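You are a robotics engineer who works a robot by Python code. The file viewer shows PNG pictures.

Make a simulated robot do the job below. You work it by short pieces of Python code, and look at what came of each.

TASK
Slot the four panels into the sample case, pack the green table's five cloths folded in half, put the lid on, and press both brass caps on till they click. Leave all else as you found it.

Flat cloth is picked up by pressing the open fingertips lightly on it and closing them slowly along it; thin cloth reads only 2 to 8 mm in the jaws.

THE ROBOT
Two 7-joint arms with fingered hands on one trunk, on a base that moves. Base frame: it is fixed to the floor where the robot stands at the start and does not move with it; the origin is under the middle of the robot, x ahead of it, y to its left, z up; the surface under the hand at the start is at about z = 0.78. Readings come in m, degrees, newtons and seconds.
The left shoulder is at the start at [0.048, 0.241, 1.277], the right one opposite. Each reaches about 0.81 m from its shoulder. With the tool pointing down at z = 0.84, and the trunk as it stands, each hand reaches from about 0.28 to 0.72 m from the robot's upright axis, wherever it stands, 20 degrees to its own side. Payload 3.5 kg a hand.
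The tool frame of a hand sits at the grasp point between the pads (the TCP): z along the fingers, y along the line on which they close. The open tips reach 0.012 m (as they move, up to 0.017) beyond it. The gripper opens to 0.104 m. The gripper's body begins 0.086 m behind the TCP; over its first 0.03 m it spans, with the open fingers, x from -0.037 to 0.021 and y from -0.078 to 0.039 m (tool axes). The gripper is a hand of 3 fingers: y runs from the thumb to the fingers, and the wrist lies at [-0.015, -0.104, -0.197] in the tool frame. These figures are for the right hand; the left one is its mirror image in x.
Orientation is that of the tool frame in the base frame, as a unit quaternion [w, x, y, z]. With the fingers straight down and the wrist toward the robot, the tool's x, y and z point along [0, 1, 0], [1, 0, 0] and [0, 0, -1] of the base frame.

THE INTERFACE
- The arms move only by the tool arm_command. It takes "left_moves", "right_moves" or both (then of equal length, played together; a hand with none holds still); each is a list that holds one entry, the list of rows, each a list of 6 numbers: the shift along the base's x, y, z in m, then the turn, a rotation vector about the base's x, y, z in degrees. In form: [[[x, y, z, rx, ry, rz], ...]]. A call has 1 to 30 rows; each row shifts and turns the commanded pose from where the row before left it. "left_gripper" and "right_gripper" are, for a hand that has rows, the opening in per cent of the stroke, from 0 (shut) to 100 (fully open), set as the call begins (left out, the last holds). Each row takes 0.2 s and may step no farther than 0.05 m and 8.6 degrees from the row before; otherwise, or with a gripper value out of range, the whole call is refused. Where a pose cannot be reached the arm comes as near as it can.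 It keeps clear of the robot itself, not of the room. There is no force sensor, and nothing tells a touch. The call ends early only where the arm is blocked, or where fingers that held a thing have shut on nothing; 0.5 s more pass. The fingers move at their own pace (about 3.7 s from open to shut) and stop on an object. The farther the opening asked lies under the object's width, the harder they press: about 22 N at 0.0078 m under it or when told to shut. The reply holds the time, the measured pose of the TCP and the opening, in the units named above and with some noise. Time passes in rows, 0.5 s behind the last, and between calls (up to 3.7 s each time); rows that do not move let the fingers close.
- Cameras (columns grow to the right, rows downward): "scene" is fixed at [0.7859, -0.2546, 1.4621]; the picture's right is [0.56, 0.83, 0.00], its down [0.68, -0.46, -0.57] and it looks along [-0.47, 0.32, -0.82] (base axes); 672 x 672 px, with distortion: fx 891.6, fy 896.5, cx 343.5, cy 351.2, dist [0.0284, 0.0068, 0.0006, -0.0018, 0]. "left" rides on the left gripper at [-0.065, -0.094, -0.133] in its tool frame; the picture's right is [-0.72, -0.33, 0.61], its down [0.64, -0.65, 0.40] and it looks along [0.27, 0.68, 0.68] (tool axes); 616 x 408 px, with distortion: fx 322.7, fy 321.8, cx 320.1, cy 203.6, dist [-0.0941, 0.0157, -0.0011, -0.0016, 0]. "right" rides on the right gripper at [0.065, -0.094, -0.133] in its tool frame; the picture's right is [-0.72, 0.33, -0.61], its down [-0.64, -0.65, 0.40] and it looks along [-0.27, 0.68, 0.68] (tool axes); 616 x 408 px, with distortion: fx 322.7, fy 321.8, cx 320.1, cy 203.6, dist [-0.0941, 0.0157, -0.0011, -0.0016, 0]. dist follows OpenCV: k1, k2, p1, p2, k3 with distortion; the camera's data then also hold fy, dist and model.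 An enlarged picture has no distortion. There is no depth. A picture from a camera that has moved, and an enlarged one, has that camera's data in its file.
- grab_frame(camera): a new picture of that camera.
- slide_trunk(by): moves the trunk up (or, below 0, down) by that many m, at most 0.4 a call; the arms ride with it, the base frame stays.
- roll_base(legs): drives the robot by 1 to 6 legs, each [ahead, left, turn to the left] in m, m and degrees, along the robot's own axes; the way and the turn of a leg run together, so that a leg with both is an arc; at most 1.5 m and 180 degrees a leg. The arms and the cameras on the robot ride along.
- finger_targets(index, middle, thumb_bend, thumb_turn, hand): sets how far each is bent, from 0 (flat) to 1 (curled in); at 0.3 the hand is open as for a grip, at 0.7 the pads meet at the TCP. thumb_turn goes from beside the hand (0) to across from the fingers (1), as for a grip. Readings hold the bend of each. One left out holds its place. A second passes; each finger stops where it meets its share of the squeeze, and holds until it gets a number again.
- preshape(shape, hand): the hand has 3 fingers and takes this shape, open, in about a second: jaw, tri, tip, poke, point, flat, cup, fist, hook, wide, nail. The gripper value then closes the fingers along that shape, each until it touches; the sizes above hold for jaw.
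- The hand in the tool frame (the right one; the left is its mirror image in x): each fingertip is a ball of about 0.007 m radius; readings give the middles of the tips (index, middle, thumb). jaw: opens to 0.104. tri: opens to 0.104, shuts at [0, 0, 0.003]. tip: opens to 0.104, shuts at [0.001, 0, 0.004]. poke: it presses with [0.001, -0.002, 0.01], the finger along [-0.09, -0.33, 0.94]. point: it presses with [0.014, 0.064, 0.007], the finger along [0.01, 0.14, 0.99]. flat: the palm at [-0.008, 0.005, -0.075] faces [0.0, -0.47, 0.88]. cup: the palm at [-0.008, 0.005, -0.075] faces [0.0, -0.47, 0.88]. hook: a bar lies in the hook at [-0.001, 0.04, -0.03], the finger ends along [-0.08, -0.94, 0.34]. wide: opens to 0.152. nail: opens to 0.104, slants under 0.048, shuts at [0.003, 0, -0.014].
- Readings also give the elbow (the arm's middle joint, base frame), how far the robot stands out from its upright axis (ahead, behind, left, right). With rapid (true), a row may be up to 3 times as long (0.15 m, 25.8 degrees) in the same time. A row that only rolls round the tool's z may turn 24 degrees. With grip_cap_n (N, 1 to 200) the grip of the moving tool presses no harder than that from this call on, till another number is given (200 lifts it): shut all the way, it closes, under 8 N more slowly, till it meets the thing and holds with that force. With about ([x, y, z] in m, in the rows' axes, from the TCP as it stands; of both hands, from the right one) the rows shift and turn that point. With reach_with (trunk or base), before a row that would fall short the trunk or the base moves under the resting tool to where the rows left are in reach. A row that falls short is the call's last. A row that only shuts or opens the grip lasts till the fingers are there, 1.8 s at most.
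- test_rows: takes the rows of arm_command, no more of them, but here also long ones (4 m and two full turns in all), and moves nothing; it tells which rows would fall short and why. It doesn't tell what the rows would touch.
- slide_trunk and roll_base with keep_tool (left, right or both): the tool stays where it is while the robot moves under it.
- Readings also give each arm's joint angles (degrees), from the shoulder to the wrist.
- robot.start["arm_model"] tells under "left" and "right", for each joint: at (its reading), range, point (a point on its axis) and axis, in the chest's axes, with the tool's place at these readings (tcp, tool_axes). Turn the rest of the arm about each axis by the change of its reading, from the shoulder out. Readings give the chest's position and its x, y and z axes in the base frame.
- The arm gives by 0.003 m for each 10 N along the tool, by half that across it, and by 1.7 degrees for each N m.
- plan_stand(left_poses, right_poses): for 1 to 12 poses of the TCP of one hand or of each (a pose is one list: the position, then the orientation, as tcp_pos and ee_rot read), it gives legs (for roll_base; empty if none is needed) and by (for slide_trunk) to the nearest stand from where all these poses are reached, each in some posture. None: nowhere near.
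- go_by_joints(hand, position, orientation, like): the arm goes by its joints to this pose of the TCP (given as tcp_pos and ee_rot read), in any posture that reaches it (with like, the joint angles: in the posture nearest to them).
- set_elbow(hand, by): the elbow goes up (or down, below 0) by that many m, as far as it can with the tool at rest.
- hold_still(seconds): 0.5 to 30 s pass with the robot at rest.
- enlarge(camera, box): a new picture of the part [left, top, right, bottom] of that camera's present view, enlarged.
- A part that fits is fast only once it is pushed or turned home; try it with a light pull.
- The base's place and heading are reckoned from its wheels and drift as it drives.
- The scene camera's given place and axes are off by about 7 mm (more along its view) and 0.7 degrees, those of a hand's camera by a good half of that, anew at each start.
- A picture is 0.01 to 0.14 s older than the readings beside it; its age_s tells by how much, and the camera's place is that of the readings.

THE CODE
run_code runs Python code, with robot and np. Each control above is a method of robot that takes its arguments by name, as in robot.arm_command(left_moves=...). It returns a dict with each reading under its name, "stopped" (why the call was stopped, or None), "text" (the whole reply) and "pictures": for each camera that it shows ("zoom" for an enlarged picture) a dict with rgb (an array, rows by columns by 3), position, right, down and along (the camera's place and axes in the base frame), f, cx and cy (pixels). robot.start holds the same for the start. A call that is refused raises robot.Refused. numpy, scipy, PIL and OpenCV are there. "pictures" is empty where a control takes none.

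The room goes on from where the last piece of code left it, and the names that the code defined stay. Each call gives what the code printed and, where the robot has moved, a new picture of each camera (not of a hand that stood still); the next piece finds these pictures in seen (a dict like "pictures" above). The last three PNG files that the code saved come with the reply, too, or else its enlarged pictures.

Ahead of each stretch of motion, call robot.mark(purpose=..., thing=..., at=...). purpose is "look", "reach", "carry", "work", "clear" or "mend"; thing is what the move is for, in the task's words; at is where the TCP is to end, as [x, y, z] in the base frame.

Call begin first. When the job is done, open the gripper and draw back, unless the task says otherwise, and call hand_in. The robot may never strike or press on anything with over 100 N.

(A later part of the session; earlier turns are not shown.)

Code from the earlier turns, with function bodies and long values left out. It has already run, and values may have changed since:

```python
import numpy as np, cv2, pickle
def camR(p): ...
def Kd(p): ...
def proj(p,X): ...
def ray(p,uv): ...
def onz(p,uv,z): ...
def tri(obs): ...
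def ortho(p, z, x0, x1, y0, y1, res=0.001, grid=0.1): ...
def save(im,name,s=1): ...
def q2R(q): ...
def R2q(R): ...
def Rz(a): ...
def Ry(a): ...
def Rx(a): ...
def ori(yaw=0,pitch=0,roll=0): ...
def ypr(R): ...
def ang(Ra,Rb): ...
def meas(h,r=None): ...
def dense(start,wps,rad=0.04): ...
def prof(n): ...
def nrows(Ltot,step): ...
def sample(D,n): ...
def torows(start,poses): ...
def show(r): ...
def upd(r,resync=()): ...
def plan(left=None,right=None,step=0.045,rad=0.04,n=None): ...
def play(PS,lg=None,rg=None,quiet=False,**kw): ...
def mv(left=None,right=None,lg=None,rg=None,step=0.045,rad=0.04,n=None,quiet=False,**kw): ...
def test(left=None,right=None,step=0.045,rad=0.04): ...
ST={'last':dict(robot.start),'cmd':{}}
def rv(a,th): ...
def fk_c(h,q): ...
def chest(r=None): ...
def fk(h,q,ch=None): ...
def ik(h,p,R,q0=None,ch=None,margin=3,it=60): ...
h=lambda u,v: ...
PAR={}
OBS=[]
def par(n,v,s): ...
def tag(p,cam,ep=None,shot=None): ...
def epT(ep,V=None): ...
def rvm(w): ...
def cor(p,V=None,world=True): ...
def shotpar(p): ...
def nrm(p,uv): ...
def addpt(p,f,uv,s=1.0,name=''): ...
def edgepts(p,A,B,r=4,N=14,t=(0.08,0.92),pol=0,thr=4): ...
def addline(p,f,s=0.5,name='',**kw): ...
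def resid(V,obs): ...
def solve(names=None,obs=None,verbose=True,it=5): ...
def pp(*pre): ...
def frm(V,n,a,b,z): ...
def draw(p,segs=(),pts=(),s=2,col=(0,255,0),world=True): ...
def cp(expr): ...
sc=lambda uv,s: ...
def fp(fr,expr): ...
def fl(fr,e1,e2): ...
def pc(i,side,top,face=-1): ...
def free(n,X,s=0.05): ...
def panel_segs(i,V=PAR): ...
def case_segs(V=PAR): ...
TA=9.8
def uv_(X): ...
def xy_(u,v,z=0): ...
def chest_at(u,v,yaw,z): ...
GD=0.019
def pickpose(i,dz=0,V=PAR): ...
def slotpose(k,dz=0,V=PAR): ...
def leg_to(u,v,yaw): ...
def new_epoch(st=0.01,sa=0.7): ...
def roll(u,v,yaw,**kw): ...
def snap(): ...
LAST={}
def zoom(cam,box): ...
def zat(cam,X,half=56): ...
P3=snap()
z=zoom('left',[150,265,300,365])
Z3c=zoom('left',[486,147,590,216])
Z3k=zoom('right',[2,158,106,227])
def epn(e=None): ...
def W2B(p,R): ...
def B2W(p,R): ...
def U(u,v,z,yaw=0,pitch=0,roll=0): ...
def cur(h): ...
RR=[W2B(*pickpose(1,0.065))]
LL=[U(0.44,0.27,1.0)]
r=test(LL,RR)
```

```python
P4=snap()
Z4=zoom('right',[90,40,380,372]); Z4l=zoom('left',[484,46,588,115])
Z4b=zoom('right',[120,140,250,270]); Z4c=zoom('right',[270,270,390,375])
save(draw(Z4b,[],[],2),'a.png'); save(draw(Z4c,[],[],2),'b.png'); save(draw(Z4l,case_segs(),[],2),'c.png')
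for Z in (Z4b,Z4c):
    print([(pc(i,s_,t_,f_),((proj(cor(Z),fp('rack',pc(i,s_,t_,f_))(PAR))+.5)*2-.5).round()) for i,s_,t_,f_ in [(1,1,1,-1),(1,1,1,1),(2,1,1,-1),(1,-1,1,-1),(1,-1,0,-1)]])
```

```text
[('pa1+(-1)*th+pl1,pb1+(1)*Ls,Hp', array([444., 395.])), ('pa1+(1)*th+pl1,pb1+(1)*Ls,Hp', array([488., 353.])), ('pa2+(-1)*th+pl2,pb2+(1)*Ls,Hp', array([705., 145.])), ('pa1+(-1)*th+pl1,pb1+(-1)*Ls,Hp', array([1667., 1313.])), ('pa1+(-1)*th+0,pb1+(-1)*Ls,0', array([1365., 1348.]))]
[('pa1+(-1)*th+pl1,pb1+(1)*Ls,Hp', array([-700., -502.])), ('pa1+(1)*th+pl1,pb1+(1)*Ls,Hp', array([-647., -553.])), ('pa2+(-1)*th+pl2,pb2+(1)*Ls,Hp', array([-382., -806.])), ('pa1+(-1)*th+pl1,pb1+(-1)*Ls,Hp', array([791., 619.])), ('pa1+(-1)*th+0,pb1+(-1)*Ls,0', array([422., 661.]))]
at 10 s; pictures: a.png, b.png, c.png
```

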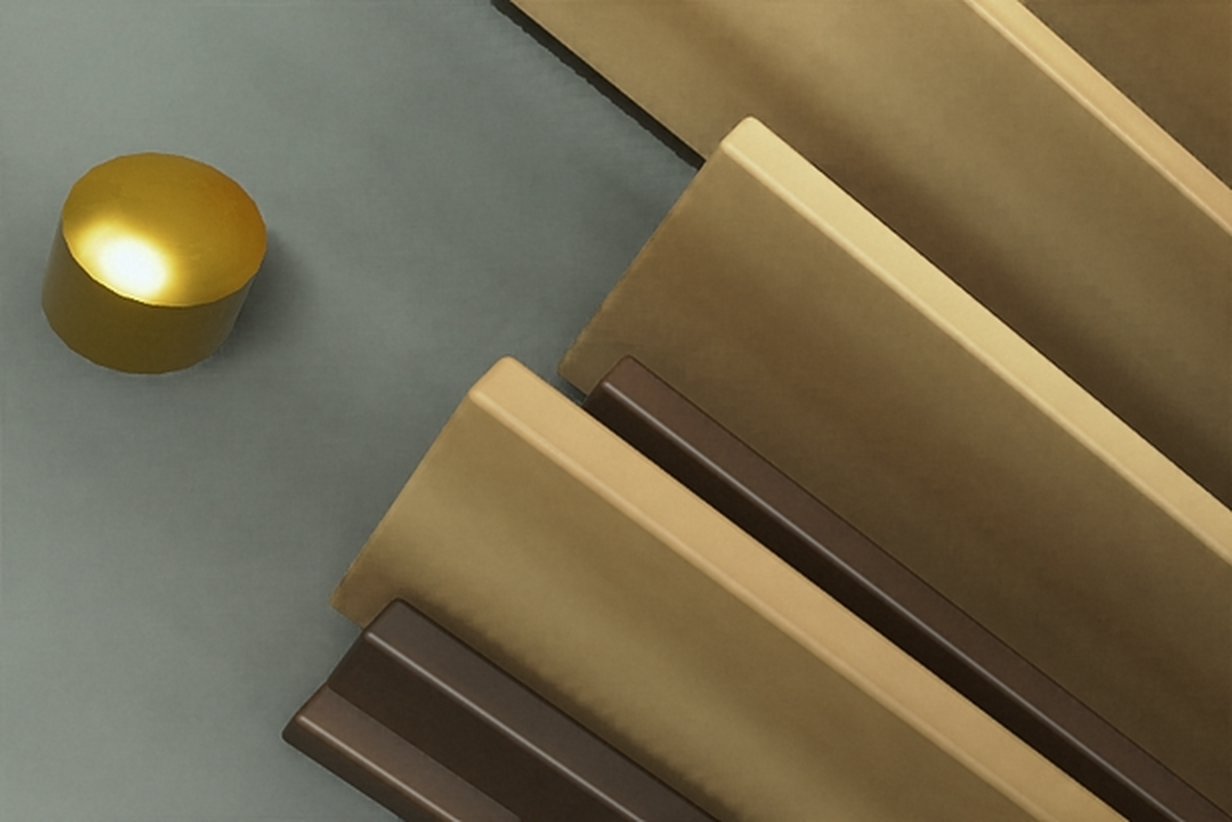

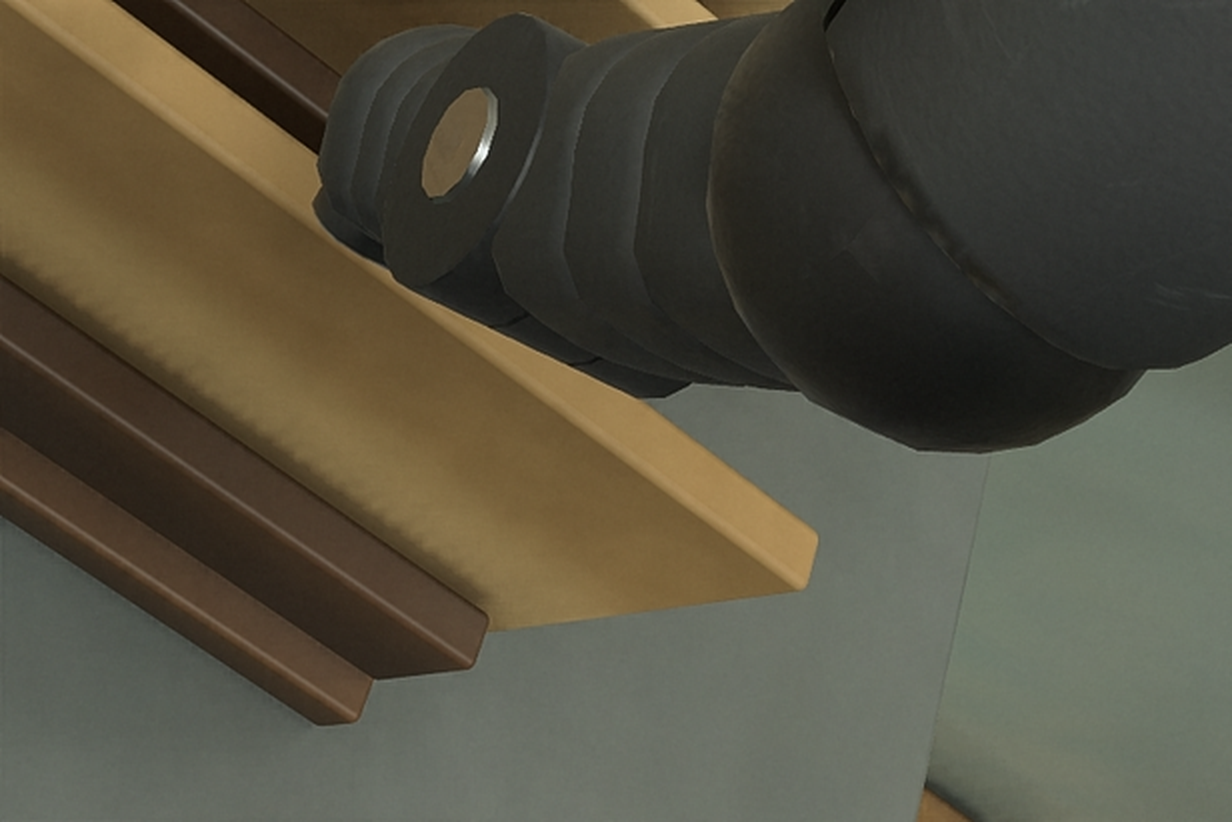

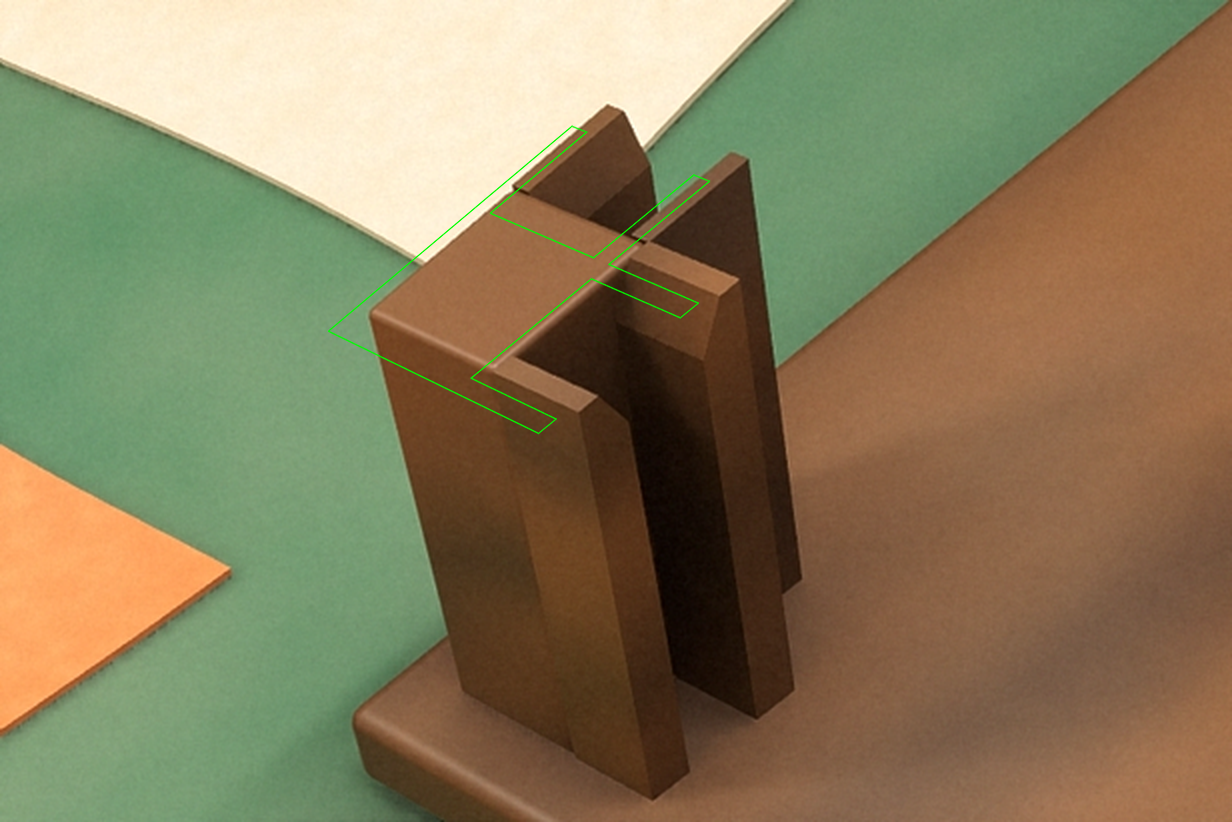

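```python
def addp(p,fr,d,s_=2,sg=1.2):
    for e,uv in d.items(): addpt(p,fp(fr,e),sc(uv,s_),sg,fr+e)
addp(Z4b,'rack',{pc(1,1,1):(470,391),pc(1,1,1,1):(510,352),pc(2,1,1):(722,142),pc(2,1,1,1):(752,113),pc(1,1,0):(329,601),pc(2,1,0):(556,372)})
addp(Z4c,'rack',{pc(1,-1,1):(806,591),pc(1,-1,1,1):(821,533)})
addp(P4['right'],'rack',{pc(3,1,1,1):(168,69),pc(4,1,1,1):(202,50.5),pc(3,1,0):(144.5,122)},1,0.8)
addp(P4['right'],'lid',{'Da,-Db,0':(104.5,8)},1,1.0)
addpt(Z4b,lambda V:np.array([V['cap1_x'],V['cap1_y'],V['cap1_z']]),sc((164,229),2),1.5,'cap1')
addpt(Z4b,lambda V:np.array([V['rkFL_x'],V['rkFL_y'],V['rkFL_z']]),sc((281,737),2),1.5,'rkFL')
addpt(Z4c,lambda V:np.array([V['rkFR_x'],V['rkFR_y'],V['rkFR_z']]),sc((318,726),2),1.5,'rkFR')
addp(Z4l,'case',{'A+c,B-c-rl,H':(608,105),'A+c-t,B-c-rl,H':(624,111),'A-c+t,B-c-rl,H':(732,152),'A-c,B-c-rl,H':(748,159),'A-c-rl,B-c,H':(739,279),'A-c-rl,B-c+t,H':(721,295),'A-c-rl,B+c-t,H':(597,398),'A-c-rl,B+c,H':(580,414),'A-c-rl,B+c,0':(653,800),'A-c-rl,B+c-T,0':(689,771),'A-c-rl,B-c+T,0':(757,719),'A-c-rl,B-c,0':(795,688),'A-c,B-c-rl,0':(801,578)})
par('A',0.090,0.0003); par('B',0.150,0.0004)
solve(); pp('case','A','B','H','rack','L','th','pa','pb','pl','lid','D','cap','rk','e1'); pp('scene','left','right')
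print(W2B(*pickpose(1,0))[0], ypr(W2B(*pickpose(1,0))[1]), ST['last']['right_fingertips'])
```

```text
rms 0.48 n 138
case_x=0.4948(0.0016), case_y=-0.0134(0.0019), case_z=0.7954(0.0019), case_a=9.7239(0.1215), A=0.0901(0.0002), B=0.1502(0.0003), H=0.0600(0.0001), rack_x=0.8047(0.0020), rack_y=0.0311(0.0021), rack_z=1.1101(0.0018), rack_a=10.7488(0.1792), Ls=0.0807(0.0003), Ll=0.1405(0.0004), Hp=0.0590(0.0003), th=0.0028(0.0001), pa1=-0.0598(0.0006), pb1=-0.0001(0.0005), pl1=-0.0002(0.0004), pa2=-0.0199(0.0006), pb2=-0.0001(0.0005), pl2=-0.0000(0.0004), pa3=0.0198(0.0006), pb3=0.0001(0.0005), pl3=-0.0006(0.0006), pa4=0.0599(0.0008), pb4=0.0002(0.0006), pl4=-0.0001(0.0008), cap1_x=0.7403(0.0018), cap1_y=0.1408(0.0020), cap1_z=1.1190(0.0018), rkFL_x=0.7173(0.0018), rkFL_y=0.0907(0.0020), rkFL_z=1.1021(0.0018), rkFR_x=0.7452(0.0019), rkFR_y=-0.0568(0.0021), rkFR_z=1.1024(0.0018), lid_x=0.7140(0.0019), lid_y=0.4328(0.0020), lid_z=1.1077(0.0019), lid_a=9.8450(0.2090), Da=0.1035(0.0009), Db=0.1643(0.0006), e1_x=0.0016(0.0008), e1_y=0.0021(0.0007), e1_z=0.0001(0.0003), e1_a=0.0863(0.1176)
scene_tx=-0.0045(0.0022), scene_rx=0.0057(0.0262), scene_ty=-0.0009(0.0017), scene_ry=0.1479(0.0761), scene_tz=0.0060(0.0020), scene_rz=0.3690(0.1012), left_tx=-0.0014(0.0016), left_rx=0.4939(0.1471), left_ty=0.0004(0.0019), left_ry=-0.0498(0.1039), left_tz=-0.0013(0.0015), left_rz=0.2296(0.0935), right_tx=0.0002(0.0020), right_rx=0.1219(0.1312), right_ty=0.0021(0.0018), right_ry=0.1731(0.1219), right_tz=0.0011(0.0014), right_rz=0.3091(0.0889)
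[0.7443 0.0174 1.1499] [10.6625 -0.      0.    ] [[0.006, 0.0187, 0.0032], [-0.011, 0.0174, 0.0039], [-0.0004, -0.0189, 0.0025]]
at 10 s; pictures: none, as the robot has not moved
```

```python
def grip(lg=None,rg=None,n=1,**kw):
    PS={h:[ST['cmd'][h]]*n for h,g in (('left',lg),('right',rg)) if g is not None}
    return play(PS,lg,rg,**kw)
T=W2B(*pickpose(1,0)); robot.mark(purpose='reach',thing='the first short panel',at=T[0].tolist())
mv(right=[T],step=0.025)
r=grip(rg=0); print(r['right_fingertips'],r['right_bend'])
```

```text
t 11.0 stopped: None base [0.1243, 0.1187, 18.9] chest [0.1256, 0.1226, 1.4286]
  left [0.3843 0.3428 1.0009] ypr [9.4 0.2 0.1] w 0.1038 err mm [-1.8 -0.2  0.9] deg 0.3 J [-11.2, 13.9, -27.8, 126.5, -7.5, -74.7, 22.4] elb [0.014, 0.4, 1.134]
  right [0.746  0.0179 1.1662] ypr [10.6  2.5 -0.3] w 0.0251 err mm [ 1.7  0.5 16.3] deg 2.5 J [39.5, 32.3, -23.1, 96.7, 24.3, -85.4, 30.1] elb [0.447, -0.183, 1.241]
t 13.0 stopped: None base [0.1243, 0.1187, 18.9] chest [0.1283, 0.1223, 1.4284]
  left [0.386  0.3426 1.0008] ypr [9.4 0.1 0.1] w 0.1038 err mm [-0.1 -0.4  0.8] deg 0.2 J [-11.1, 13.9, -27.8, 126.6, -7.5, -74.8, 22.4] elb [0.015, 0.4, 1.133]
  right [0.7439 0.0169 1.1504] ypr [10.6 -0.  -0.2] w 0.0015 err mm [-0.4 -0.5  0.5] deg 0.2 J [39.0, 32.0, -23.4, 95.2, 25.1, -85.6, 29.8] elb [0.4459, -0.182, 1.238]
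[[0.0048, 0.006, 0.004], [-0.0104, 0.006, 0.0026], [0.0, -0.0088, 0.0023]] [0.7, 0.7, 0.68, 1.0]
at 13 s; pictures: scene, right
```

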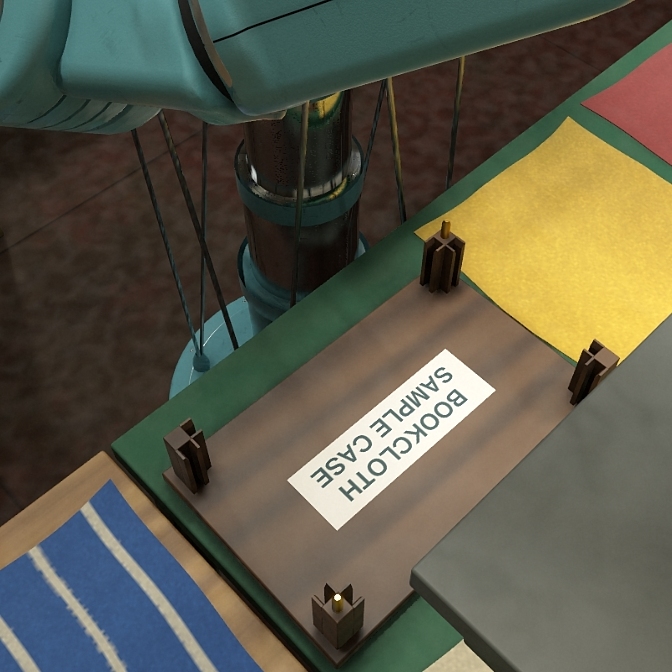

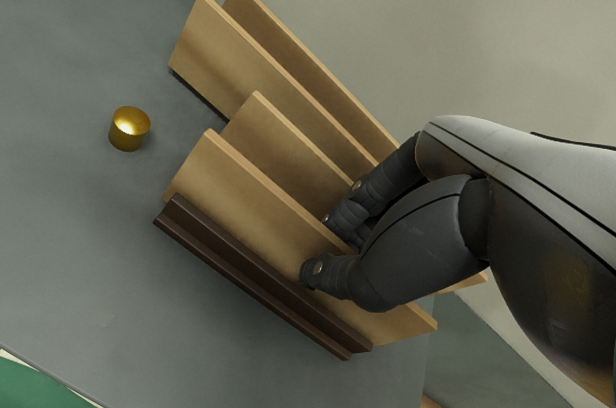

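```python
P5=snap()
def toolcam(p,h,r=None):
    q=cor(p,world=False); t,R=meas(h,r); q=dict(q); q['position']=R.T@(q['position']-t)
    for k in ('right','down','along'): q[k]=R.T@q[k]
    return q
TC={'right':toolcam(P5['right'],'right')}
def onx(p,uv,x):
    v=ray(p,uv); o=np.array(p['position']); return o+v*((x-o[0])/v[...,0])[...,None]
print(TC['right']['position'])
print('index at 24mm: tip, joint, next joint',onx(TC['right'],[(322,227),(362,168),(330,205),(415,150)],0.013))
print('thumb joint', onx(TC['right'],[(310,288)],0.009))
save(draw(P5['right'],sum([panel_segs(i) for i in range(1,5)],[]),[np.array([PAR['rkFL_'+k] for k in 'xyz']),np.array([PAR['rkFR_'+k] for k in 'xyz']),np.array([PAR['cap1_'+k] for k in 'xyz'])]),'a.png')
z=zoom('right',[270,130,450,310]); save(np.clip((z['rgb']/255.)**0.7*255,0,255),'b.png',2)
save(np.clip((P4['right']['rgb'][110:340,260:460]/255.)**0.7*255,0,255),'c.png',4)
```

```text
[ 0.0632 -0.0948 -0.1303]
index at 24mm: tip, joint, next joint [[ 0.013   0.0049 -0.0198]
 [ 0.013   0.0426 -0.0346]
 [ 0.013   0.0228 -0.0172]
 [ 0.013   0.0246 -0.0727]]
thumb joint [[ 0.009  -0.0299 -0.0257]]
at 15 s; pictures: a.png, b.png, c.png
```

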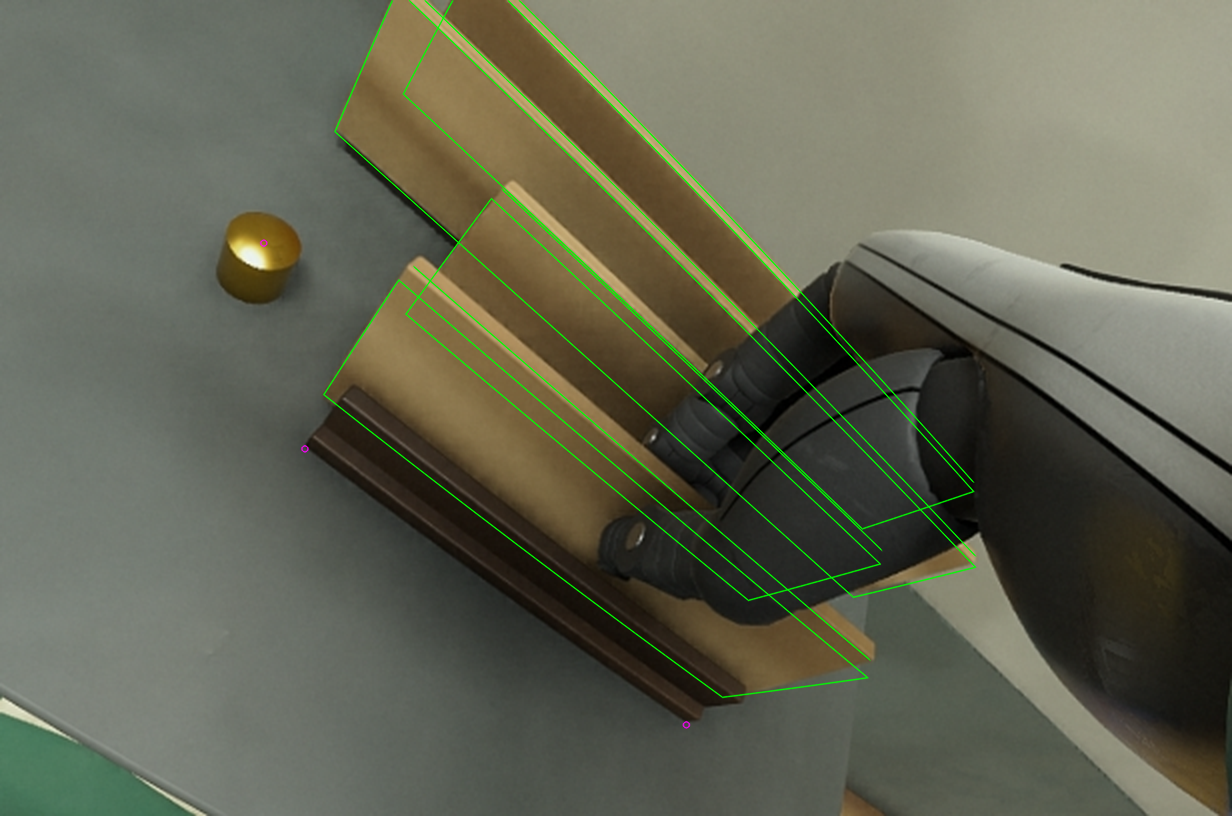

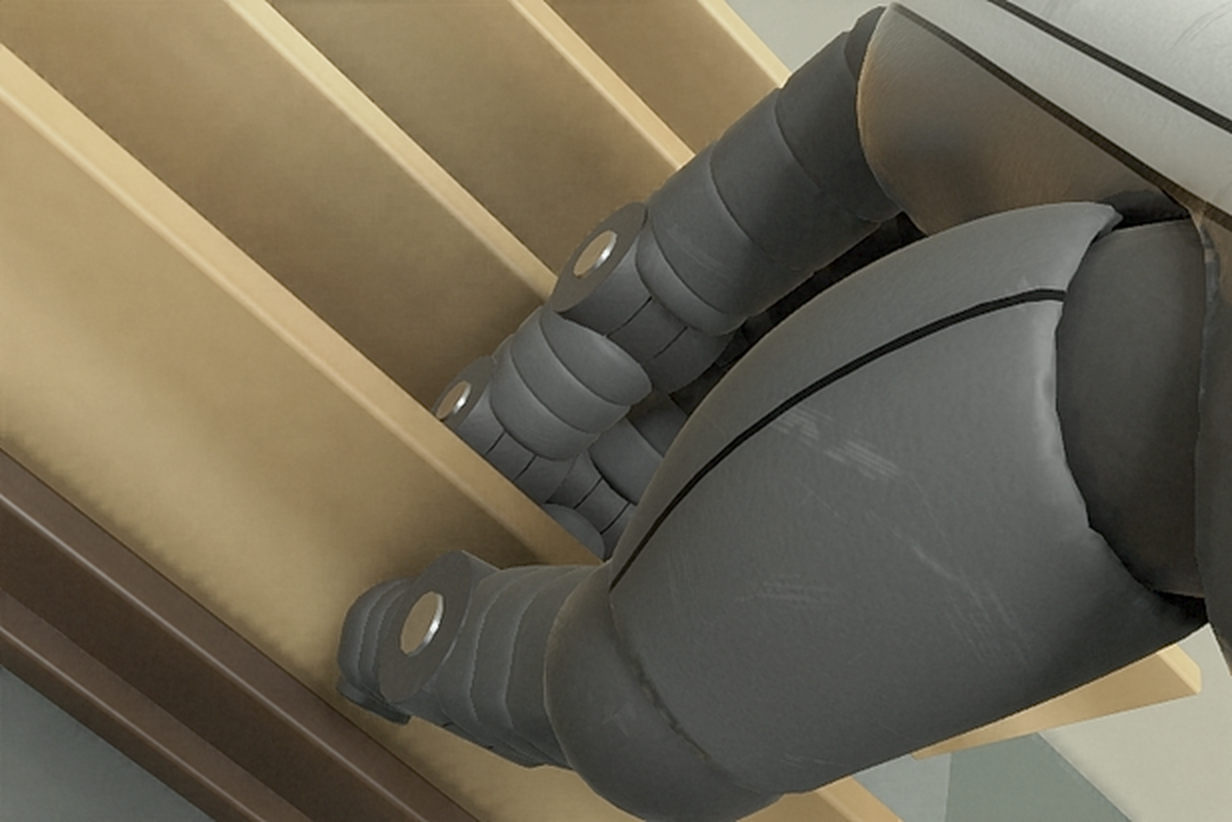

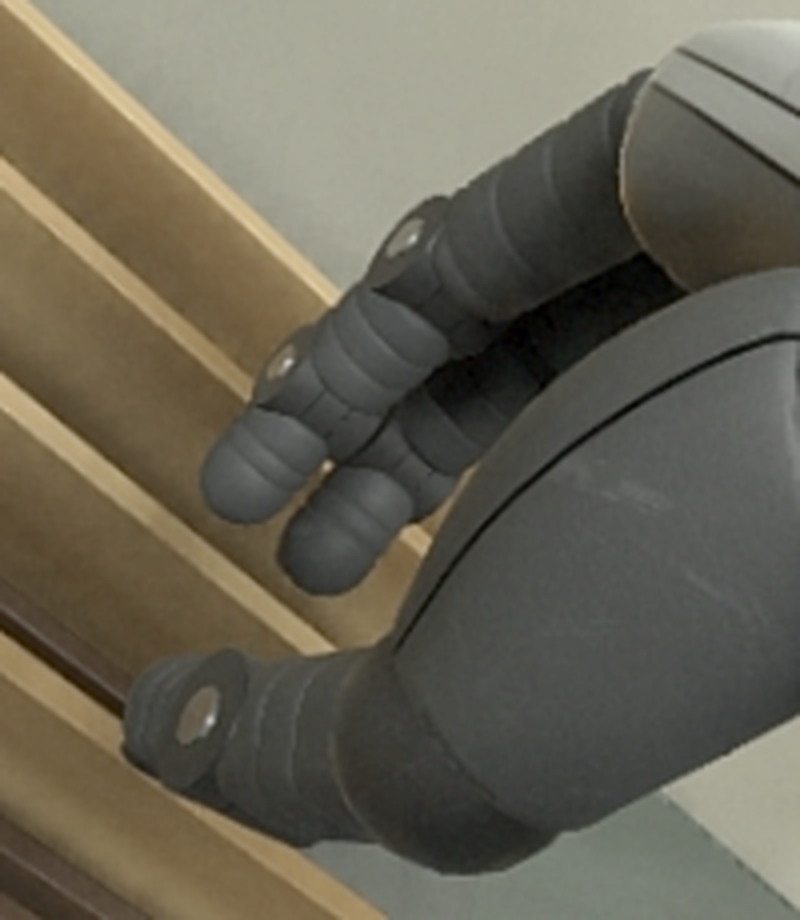

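```python
T=W2B(*slotpose('R',0.06+0.03))
p0,R0=ST['cmd']['right']
RR=[(p0+[0,0,0.06],R0),U(0.60,-0.15,1.20,15),U(0.50,-0.23,1.05,65),T]
r=test(right=RR,rad=0.03)
if 'every row' in r['text']:
    robot.mark(purpose='carry',thing='the first short panel',at=T[0].tolist())
    PS=plan(right=RR[1:],rad=0.06)
    a_=[(p0+[0,0,d],R0) for d in (0.006,0.018,0.036)]
    keep=ST['cmd']['right']; ST['cmd']['right']=a_[-1]; PS=plan(right=[(p0+[-0.005,0,0.065],R0)]+RR[1:],rad=0.06); ST['cmd']['right']=keep
    r=play({'right':a_+PS['right']}); print(r['right_fingertips'])
```

```text
16 rows: every row is in reach
right fingertips at the last pose, as now bent (base frame): [[0.511, -0.159, 0.921], [0.527, -0.156, 0.922], [0.519, -0.173, 0.923]]
t 19.3 stopped: None base [0.1243, 0.1187, 18.9] chest [0.128, 0.1223, 1.4289]
  left [0.3859 0.3425 1.0008] ypr [9.4 0.1 0.1] w 0.1038 err mm [-0.2 -0.5  0.8] deg 0.2 J [-11.2, 13.9, -27.8, 126.5, -7.5, -74.7, 22.4] elb [0.015, 0.4, 1.134]
  right [ 0.5169 -0.1641  0.9261] ypr [99.5  0.   0.1] w 0.0015 err mm [-1.2 -0.5  0.8] deg 0.2 J [-8.6, 47.5, -2.7, 82.1, 87.4, -73.6, -96.2] elb [0.2919, -0.31, 1.222]
[[0.0041, 0.0067, 0.0039], [-0.0104, 0.006, 0.0026], [-0.0012, -0.0097, 0.0024]]
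at 19 s; pictures: scene, right
```

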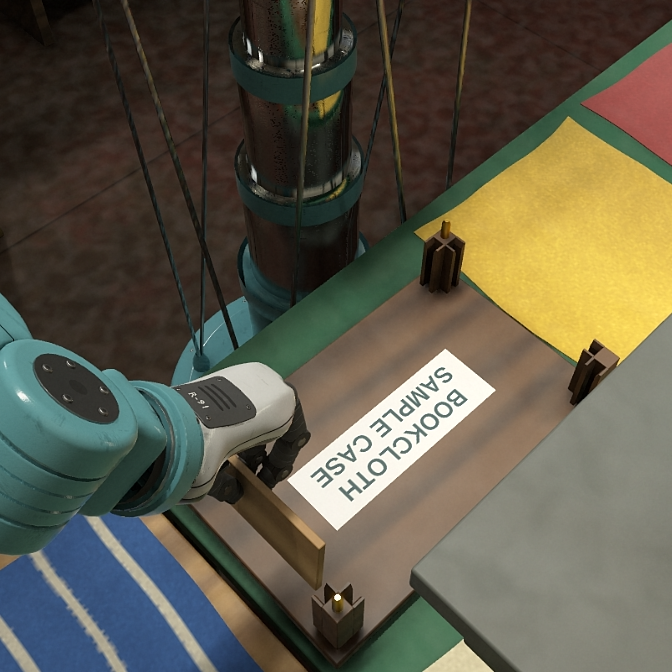

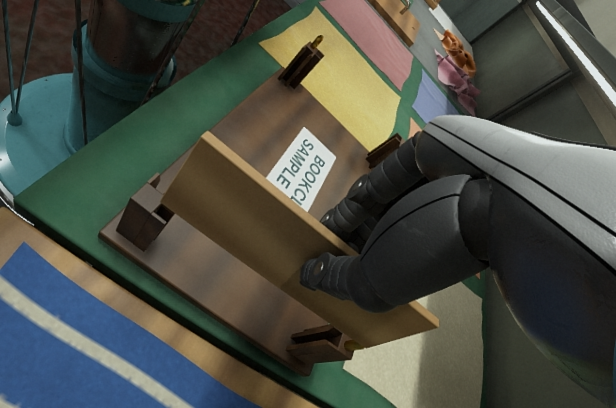

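```python
P6=snap()
Z6s=zoom('scene',[262,520,394,652]); Z6a=zoom('right',[80,120,260,260]); Z6b=zoom('right',[280,285,450,390])
save(draw(Z6s,case_segs(),[],1.5),'a.png'); save(draw(Z6a,case_segs(),[],2),'b.png'); save(draw(Z6b,case_segs(),[],2),'c.png')
```

```text
at 19 s; pictures: a.png, b.png, c.png
```

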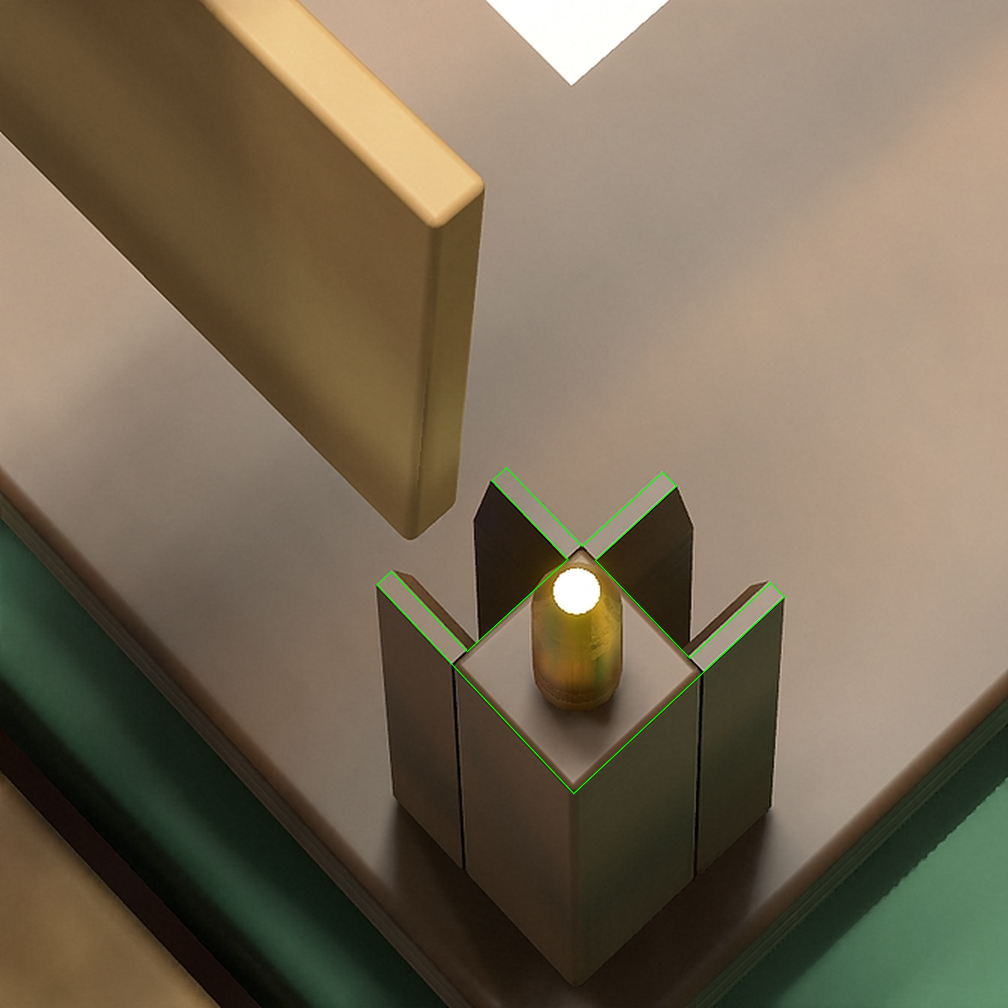

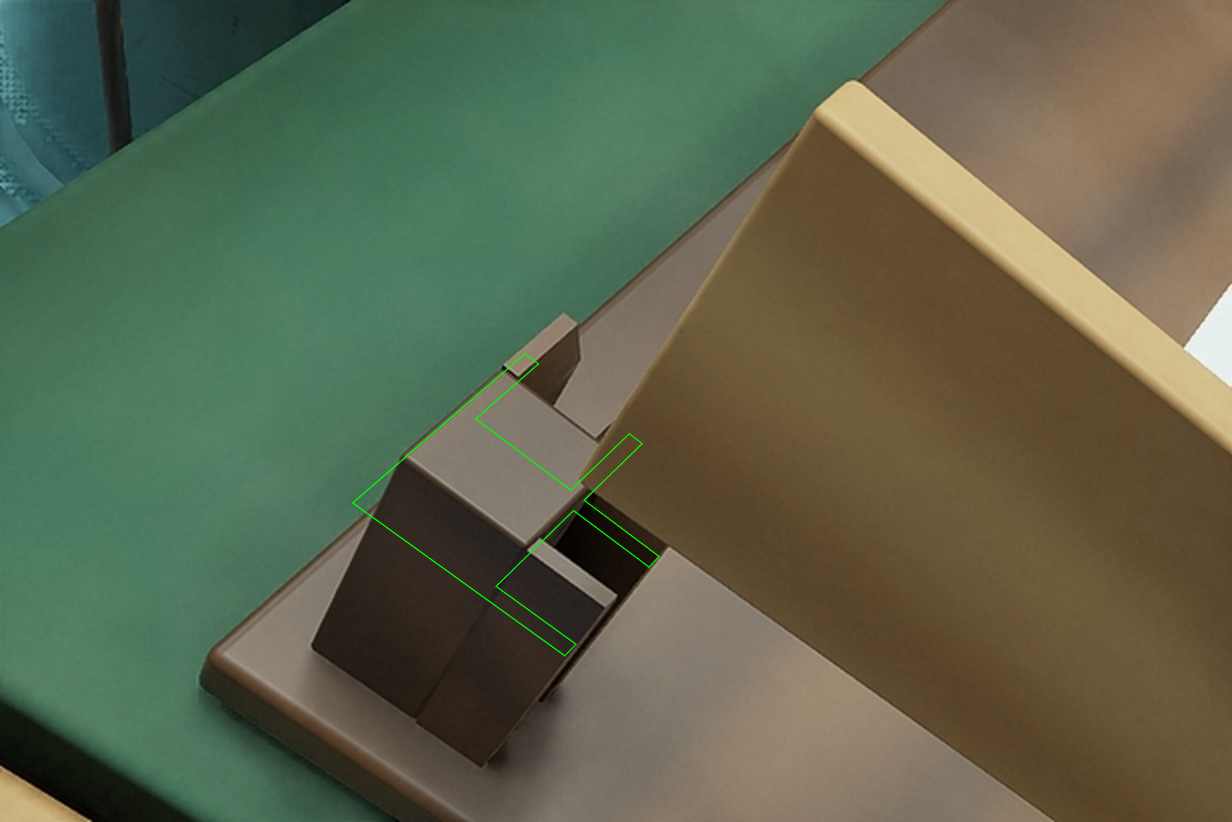

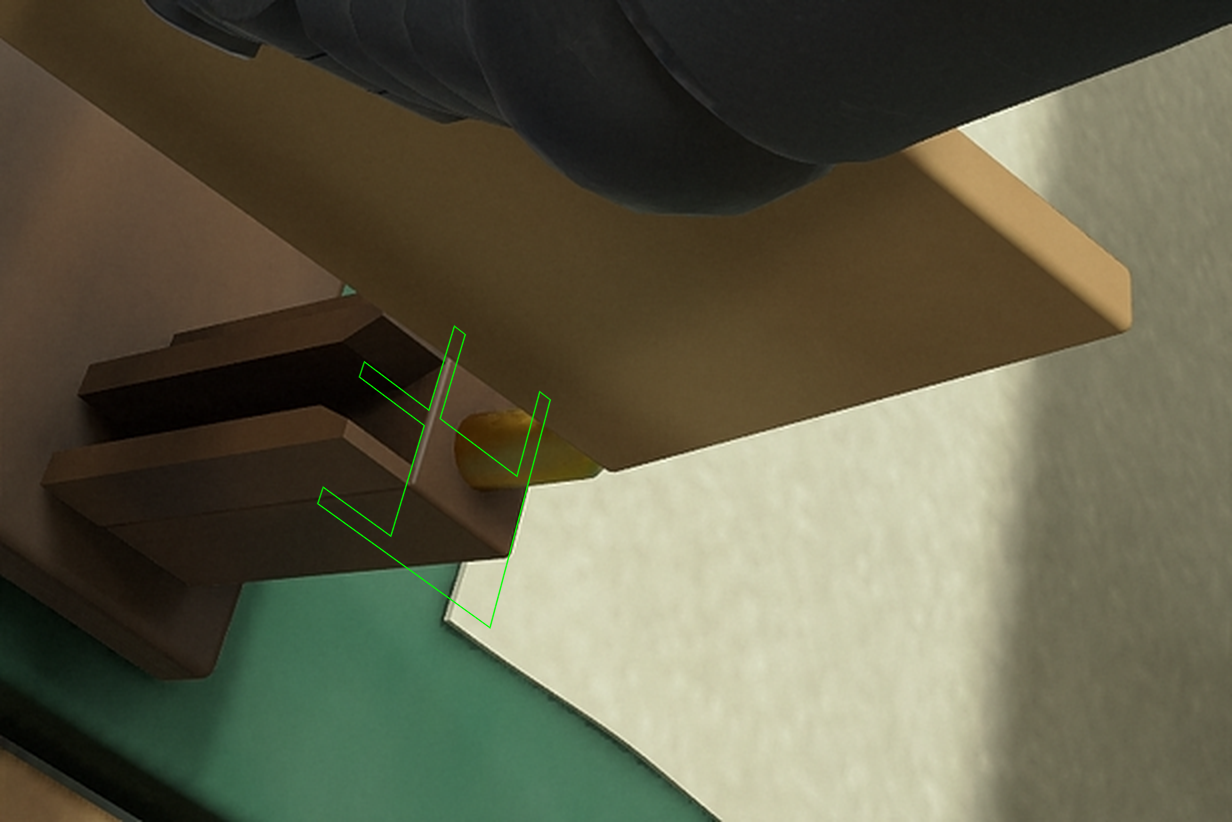

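```python
addp(Z6a,'case',{'-A-c,-B+c+rl,H':(564,314),'-A-c+t,-B+c+rl,H':(577,324),'-A+c+rl,-B-c,H':(606,609),'-A+c+rl,-B-c+t,H':(617,597),'-A+c+rl,-B-c,0':(485,767),'-A-c,-B-c,H':(400,458),'-A-c,-B-c,0':(310,648),'-A+c,-B-c,H':(527,550)})
addp(Z6b,'case',{'A-c-rl,-B-c,H':(345,436),'A-c-rl,-B-c+t,H':(349,421),'A-c-rl,-B-c,0':(42,485),'A-c-rl,-B-c+T,0':(53,453),'A-c-rl,-B+c-T,0':(79,395),'A-c-rl,-B+c,0':(89,366),'A-c-rl,-B+c-t,H':(383,314),'A+c,-B-c,H':(510,557),'A-c,-B+c+rl,0':(174,334)},sg=1.5)
addp(P6['right'],'case',{'-A,B,H+pin':(322.5,36),'la0-la,lb0+lb,0':(304.5,126.5),'la0+la,lb0+lb,0':(336.5,158)},1,0.8)
def toolW(p,tb,V):
    q1=cor(p,V); q0=cor(p,V,world=False); M=camR(q1).T@camR(q0)
    return q1['position']+M@(tb[0]-q0['position']), M@tb[1]
def held(name,p,h,pos=(0,0,-GD),sp=0.005,sr=5):
    for k,v in zip('xyz',pos): par(name+'_p'+k,v,sp); par(name+'_r'+k,0,sr)
    return heldat(name,p,h)
def inhand(name,V=PAR): return np.array([V[name+'_p'+k] for k in 'xyz']), rvm(np.array([V[name+'_r'+k] for k in 'xyz']))
def heldat(name,p,h):
    tb=meas(h); shotpar(p)
    def F(V):
        t,R=toolW(p,tb,V); o,Q=inhand(name,V); return t+R@o, R@Q
    return F
def hp(F,expr):
    code=compile(expr,'e','eval')
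    def f(V):
        t,R=F(V); return t+R@np.array(eval(code,{},V))
    return f
def addh(p,F,d,s_=2,sg=1.5):
    for e,uv in d.items(): addpt(p,hp(F,e),sc(uv,s_),sg,'held'+e)
def box_segs(F,Lx,V=PAR):
    t,R=F(V); g=lambda a,b,c:t+R@np.array([a*Lx,b*V['th'],c*V['Hp']])
    return [(g(-1,b,c),g(1,b,c)) for b in (-1,1) for c in (0,1)]+[(g(a,b,0),g(a,b,1)) for a in (-1,1) for b in (-1,1)]+[(g(a,-1,c),g(a,1,c)) for a in (-1,1) for c in (0,1)]
F1=held('h1',P6['right'],'right')
addh(Z6s,F1,{'-Ls,-th,0':(435,229),'-Ls,th,0':(489,185),'-Ls,-th,Hp':(411,544),'-Ls,th,Hp':(457,505)},1.5)
addh(Z6a,F1,{'Ls,-th,0':(817,108),'Ls,th,0':(855,77),'Ls,-th,Hp':(578,481)})
addh(Z6b,F1,{'-Ls,-th,0':(1131,332),'-Ls,th,0':(1131,268),'-Ls,-th,Hp':(611,473)})
solve(); pp('case','A','B','H','rack','L','th','e1','h1'); pp('scene','left','right')
def incase(X): return Rz(-PAR['case_a'])@(X-frm(PAR,'case',0,0,0))
def report(F,Lx):
    t,R=F(PAR)
    for nm,c in (('top',0),('bot',1)): print(nm,[(incase(t+R@np.array([a*Lx,0,c*PAR['Hp']]))*1000).round(1) for a in (1,-1)])
report(F1,PAR['Ls'])
save(draw(Z6s,case_segs()+box_segs(F1,PAR['Ls']),[],1.5),'a.png'); save(draw(P6['right'],case_segs()+box_segs(F1,PAR['Ls']),[],2.5),'b.png')
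```

```text
rms 0.48 n 168
case_x=0.4916(0.0008), case_y=-0.0106(0.0008), case_z=0.7954(0.0017), case_a=9.6975(0.1105), A=0.0900(0.0001), B=0.1499(0.0002), H=0.0599(0.0001), rack_x=0.8014(0.0013), rack_y=0.0332(0.0010), rack_z=1.1093(0.0016), rack_a=10.6595(0.1552), Ls=0.0806(0.0002), Ll=0.1403(0.0003), Hp=0.0587(0.0002), th=0.0028(0.0001), e1_x=0.0020(0.0008), e1_y=0.0022(0.0007), e1_z=0.0001(0.0003), e1_a=0.0665(0.0917), h1_px=0.0032(0.0006), h1_rx=5.6680(0.1917), h1_py=0.0009(0.0007), h1_ry=-1.3648(0.1613), h1_pz=-0.0182(0.0016), h1_rz=-1.0332(0.1826)
scene_tx=-0.0040(0.0011), scene_rx=0.0129(0.0255), scene_ty=-0.0044(0.0012), scene_ry=0.1350(0.0704), scene_tz=0.0099(0.0014), scene_rz=0.3475(0.0921), left_tx=-0.0020(0.0012), left_rx=0.5356(0.1411), left_ty=0.0035(0.0013), left_ry=-0.0610(0.0972), left_tz=-0.0018(0.0013), left_rz=0.1744(0.0844), right_tx=-0.0032(0.0011), right_rx=0.0396(0.0939), right_ty=0.0033(0.0009), right_ry=0.1863(0.0968), right_tz=-0.0009(0.0011), right_rz=0.1935(0.0732)
top [array([ -81.9, -154.5,  147.4]), array([  79.2, -151.9,  150.6])]
bot [array([ -80.7, -160.3,   89. ]), array([  80.4, -157.6,   92.2])]
at 19 s; pictures: a.png, b.png
```

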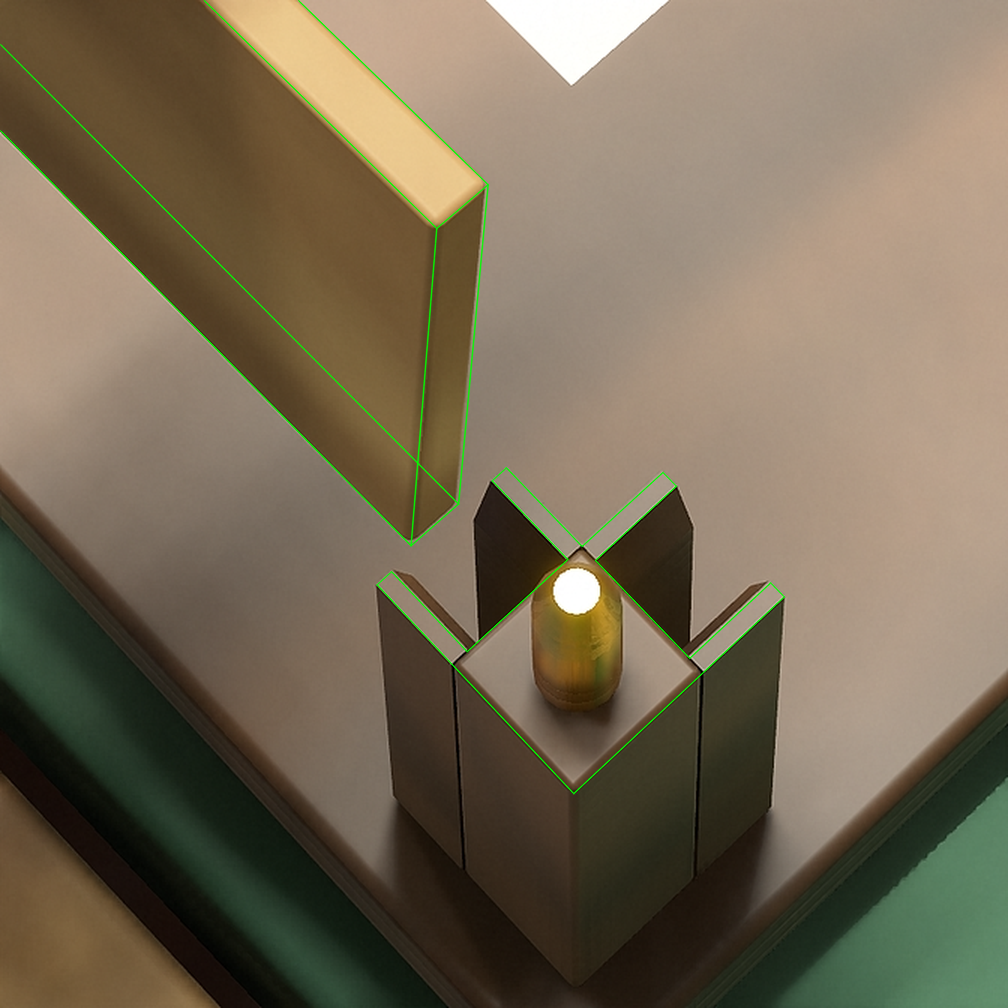

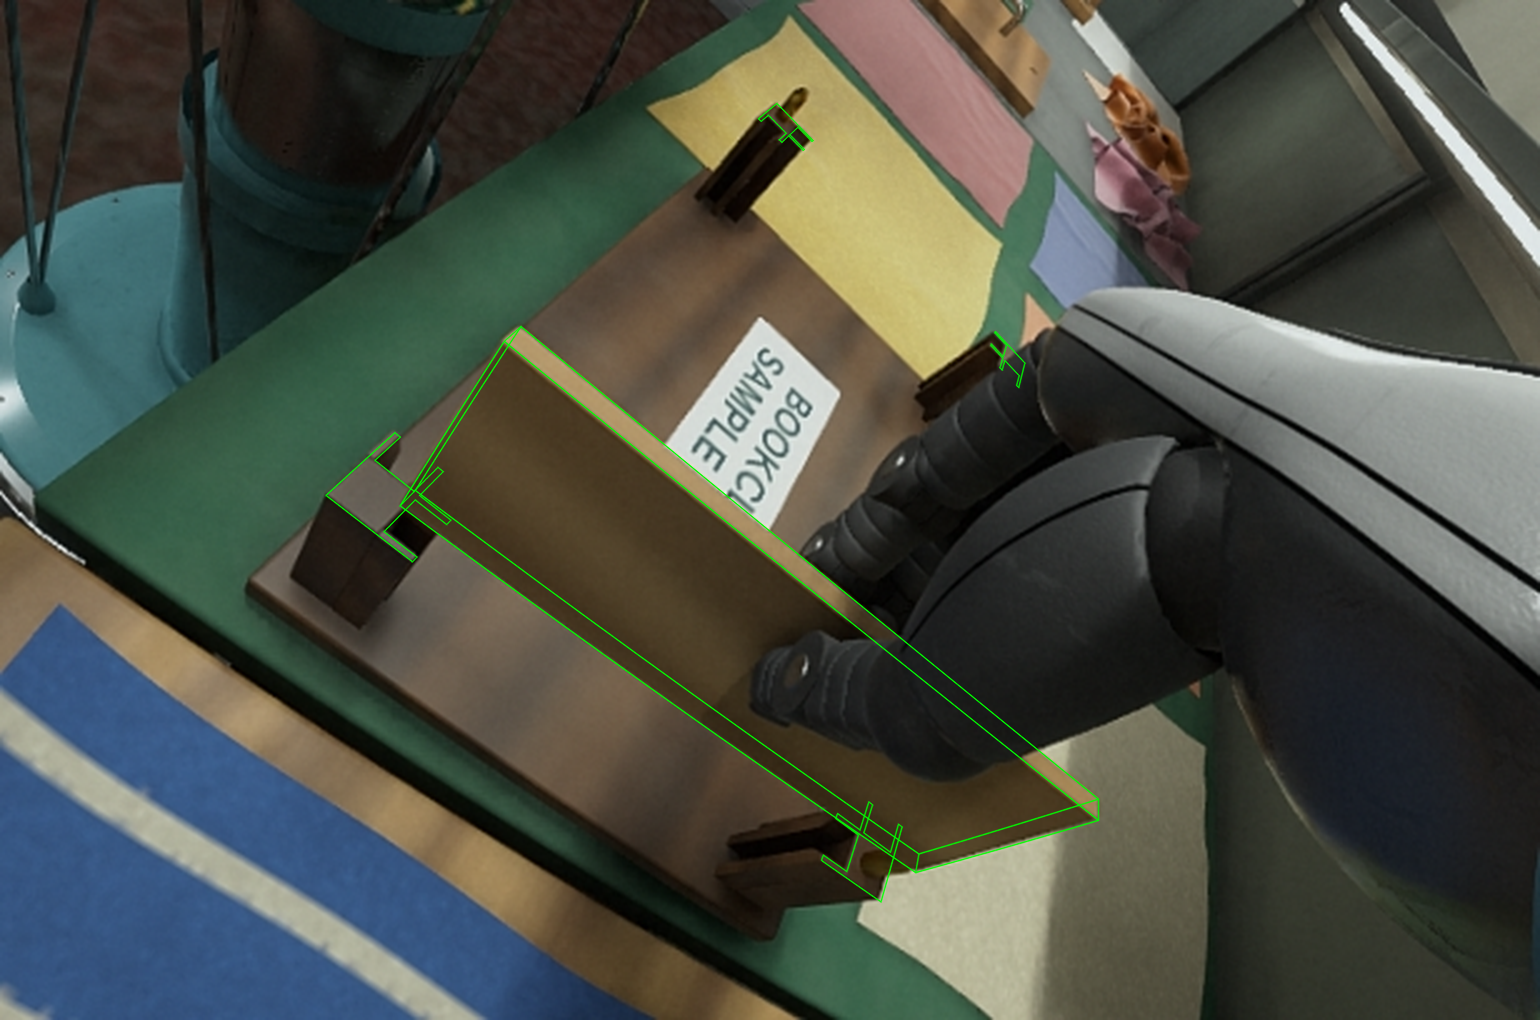

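```python
def slotframe(k,zb):
    V=PAR; a,b,y={'F':(V['A'],0,0),'N':(-V['A'],0,0),'L':(0,V['B'],90),'R':(0,-V['B'],90)}[k]
    return frm(V,'case',a,b,zb+V['Hp']), ori(V['case_a']+y)
def rel_goal(h,F,goal,cmd=None):
    # commanded pose that takes the held frame F (as measured now) to goal
    t,R=W2B(*F(PAR)); g,G=W2B(*goal); M=G@R.T; p,Q=cmd or ST['cmd'][h]
    return g+M@(p-t), M@Q
T=rel_goal('right',F1,slotframe('R',0.063)); print(T[0],ypr(T[1]))
robot.mark(purpose='carry',thing='the first short panel',at=T[0].tolist())
mv(right=[(T[0]+[0,0,0.012],T[1]),T],step=0.012,rad=0.008)
```

```text
[ 0.5182 -0.1584  0.898 ] [98.691   5.6378  1.2227]
t 20.7 stopped: None base [0.1243, 0.1187, 18.9] chest [0.1282, 0.1223, 1.4288]
  left [0.386  0.3426 1.0007] ypr [9.4 0.1 0.1] w 0.1038 err mm [-0.1 -0.4  0.7] deg 0.2 J [-11.2, 13.9, -27.8, 126.5, -7.5, -74.7, 22.4] elb [0.015, 0.4, 1.134]
  right [ 0.5176 -0.1589  0.8979] ypr [98.9  5.5  1.3] w 0.0009 err mm [-0.6 -0.5 -0.1] deg 0.3 J [-3.0, 43.2, -4.5, 69.4, 90.6, -76.2, -105.4] elb [0.304, -0.288, 1.206]
at 21 s; pictures: scene, right
```

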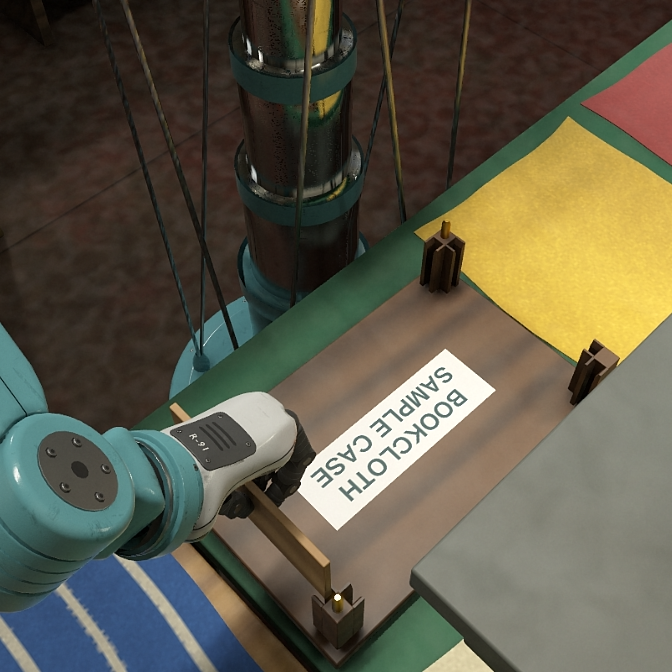

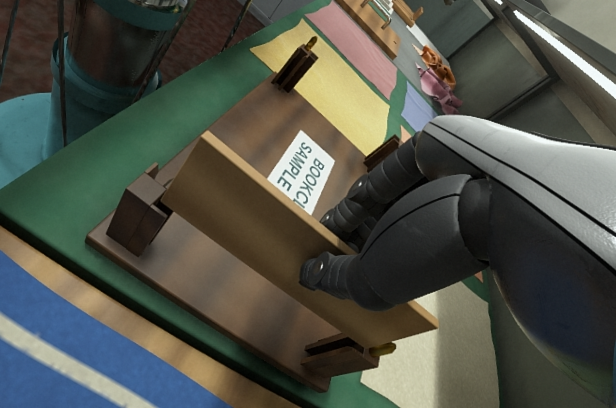

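```python
P7=snap(); F=heldat('h1',P7['right'],'right'); report(F,PAR['Ls'])
Z7s=zoom('scene',[275,545,395,665]); Z7a=zat('right',frm(PAR,'case',-0.08,-0.15,0.065),60); Z7b=zat('right',frm(PAR,'case',0.08,-0.15,0.065),70)
for z,n,s_ in ((Z7s,'a',1.5),(Z7a,'b',2),(Z7b,'c',2)): save(draw(z,case_segs()+box_segs(F,PAR['Ls']),[],s_),n+'.png')
```

```text
top [array([ -80. , -150.1,  120.8]), array([  81.2, -149.1,  121.1])]
bot [array([ -79.9, -150.3,   62. ]), array([  81.3, -149.3,   62.4])]
at 21 s; pictures: a.png, b.png, c.png
```

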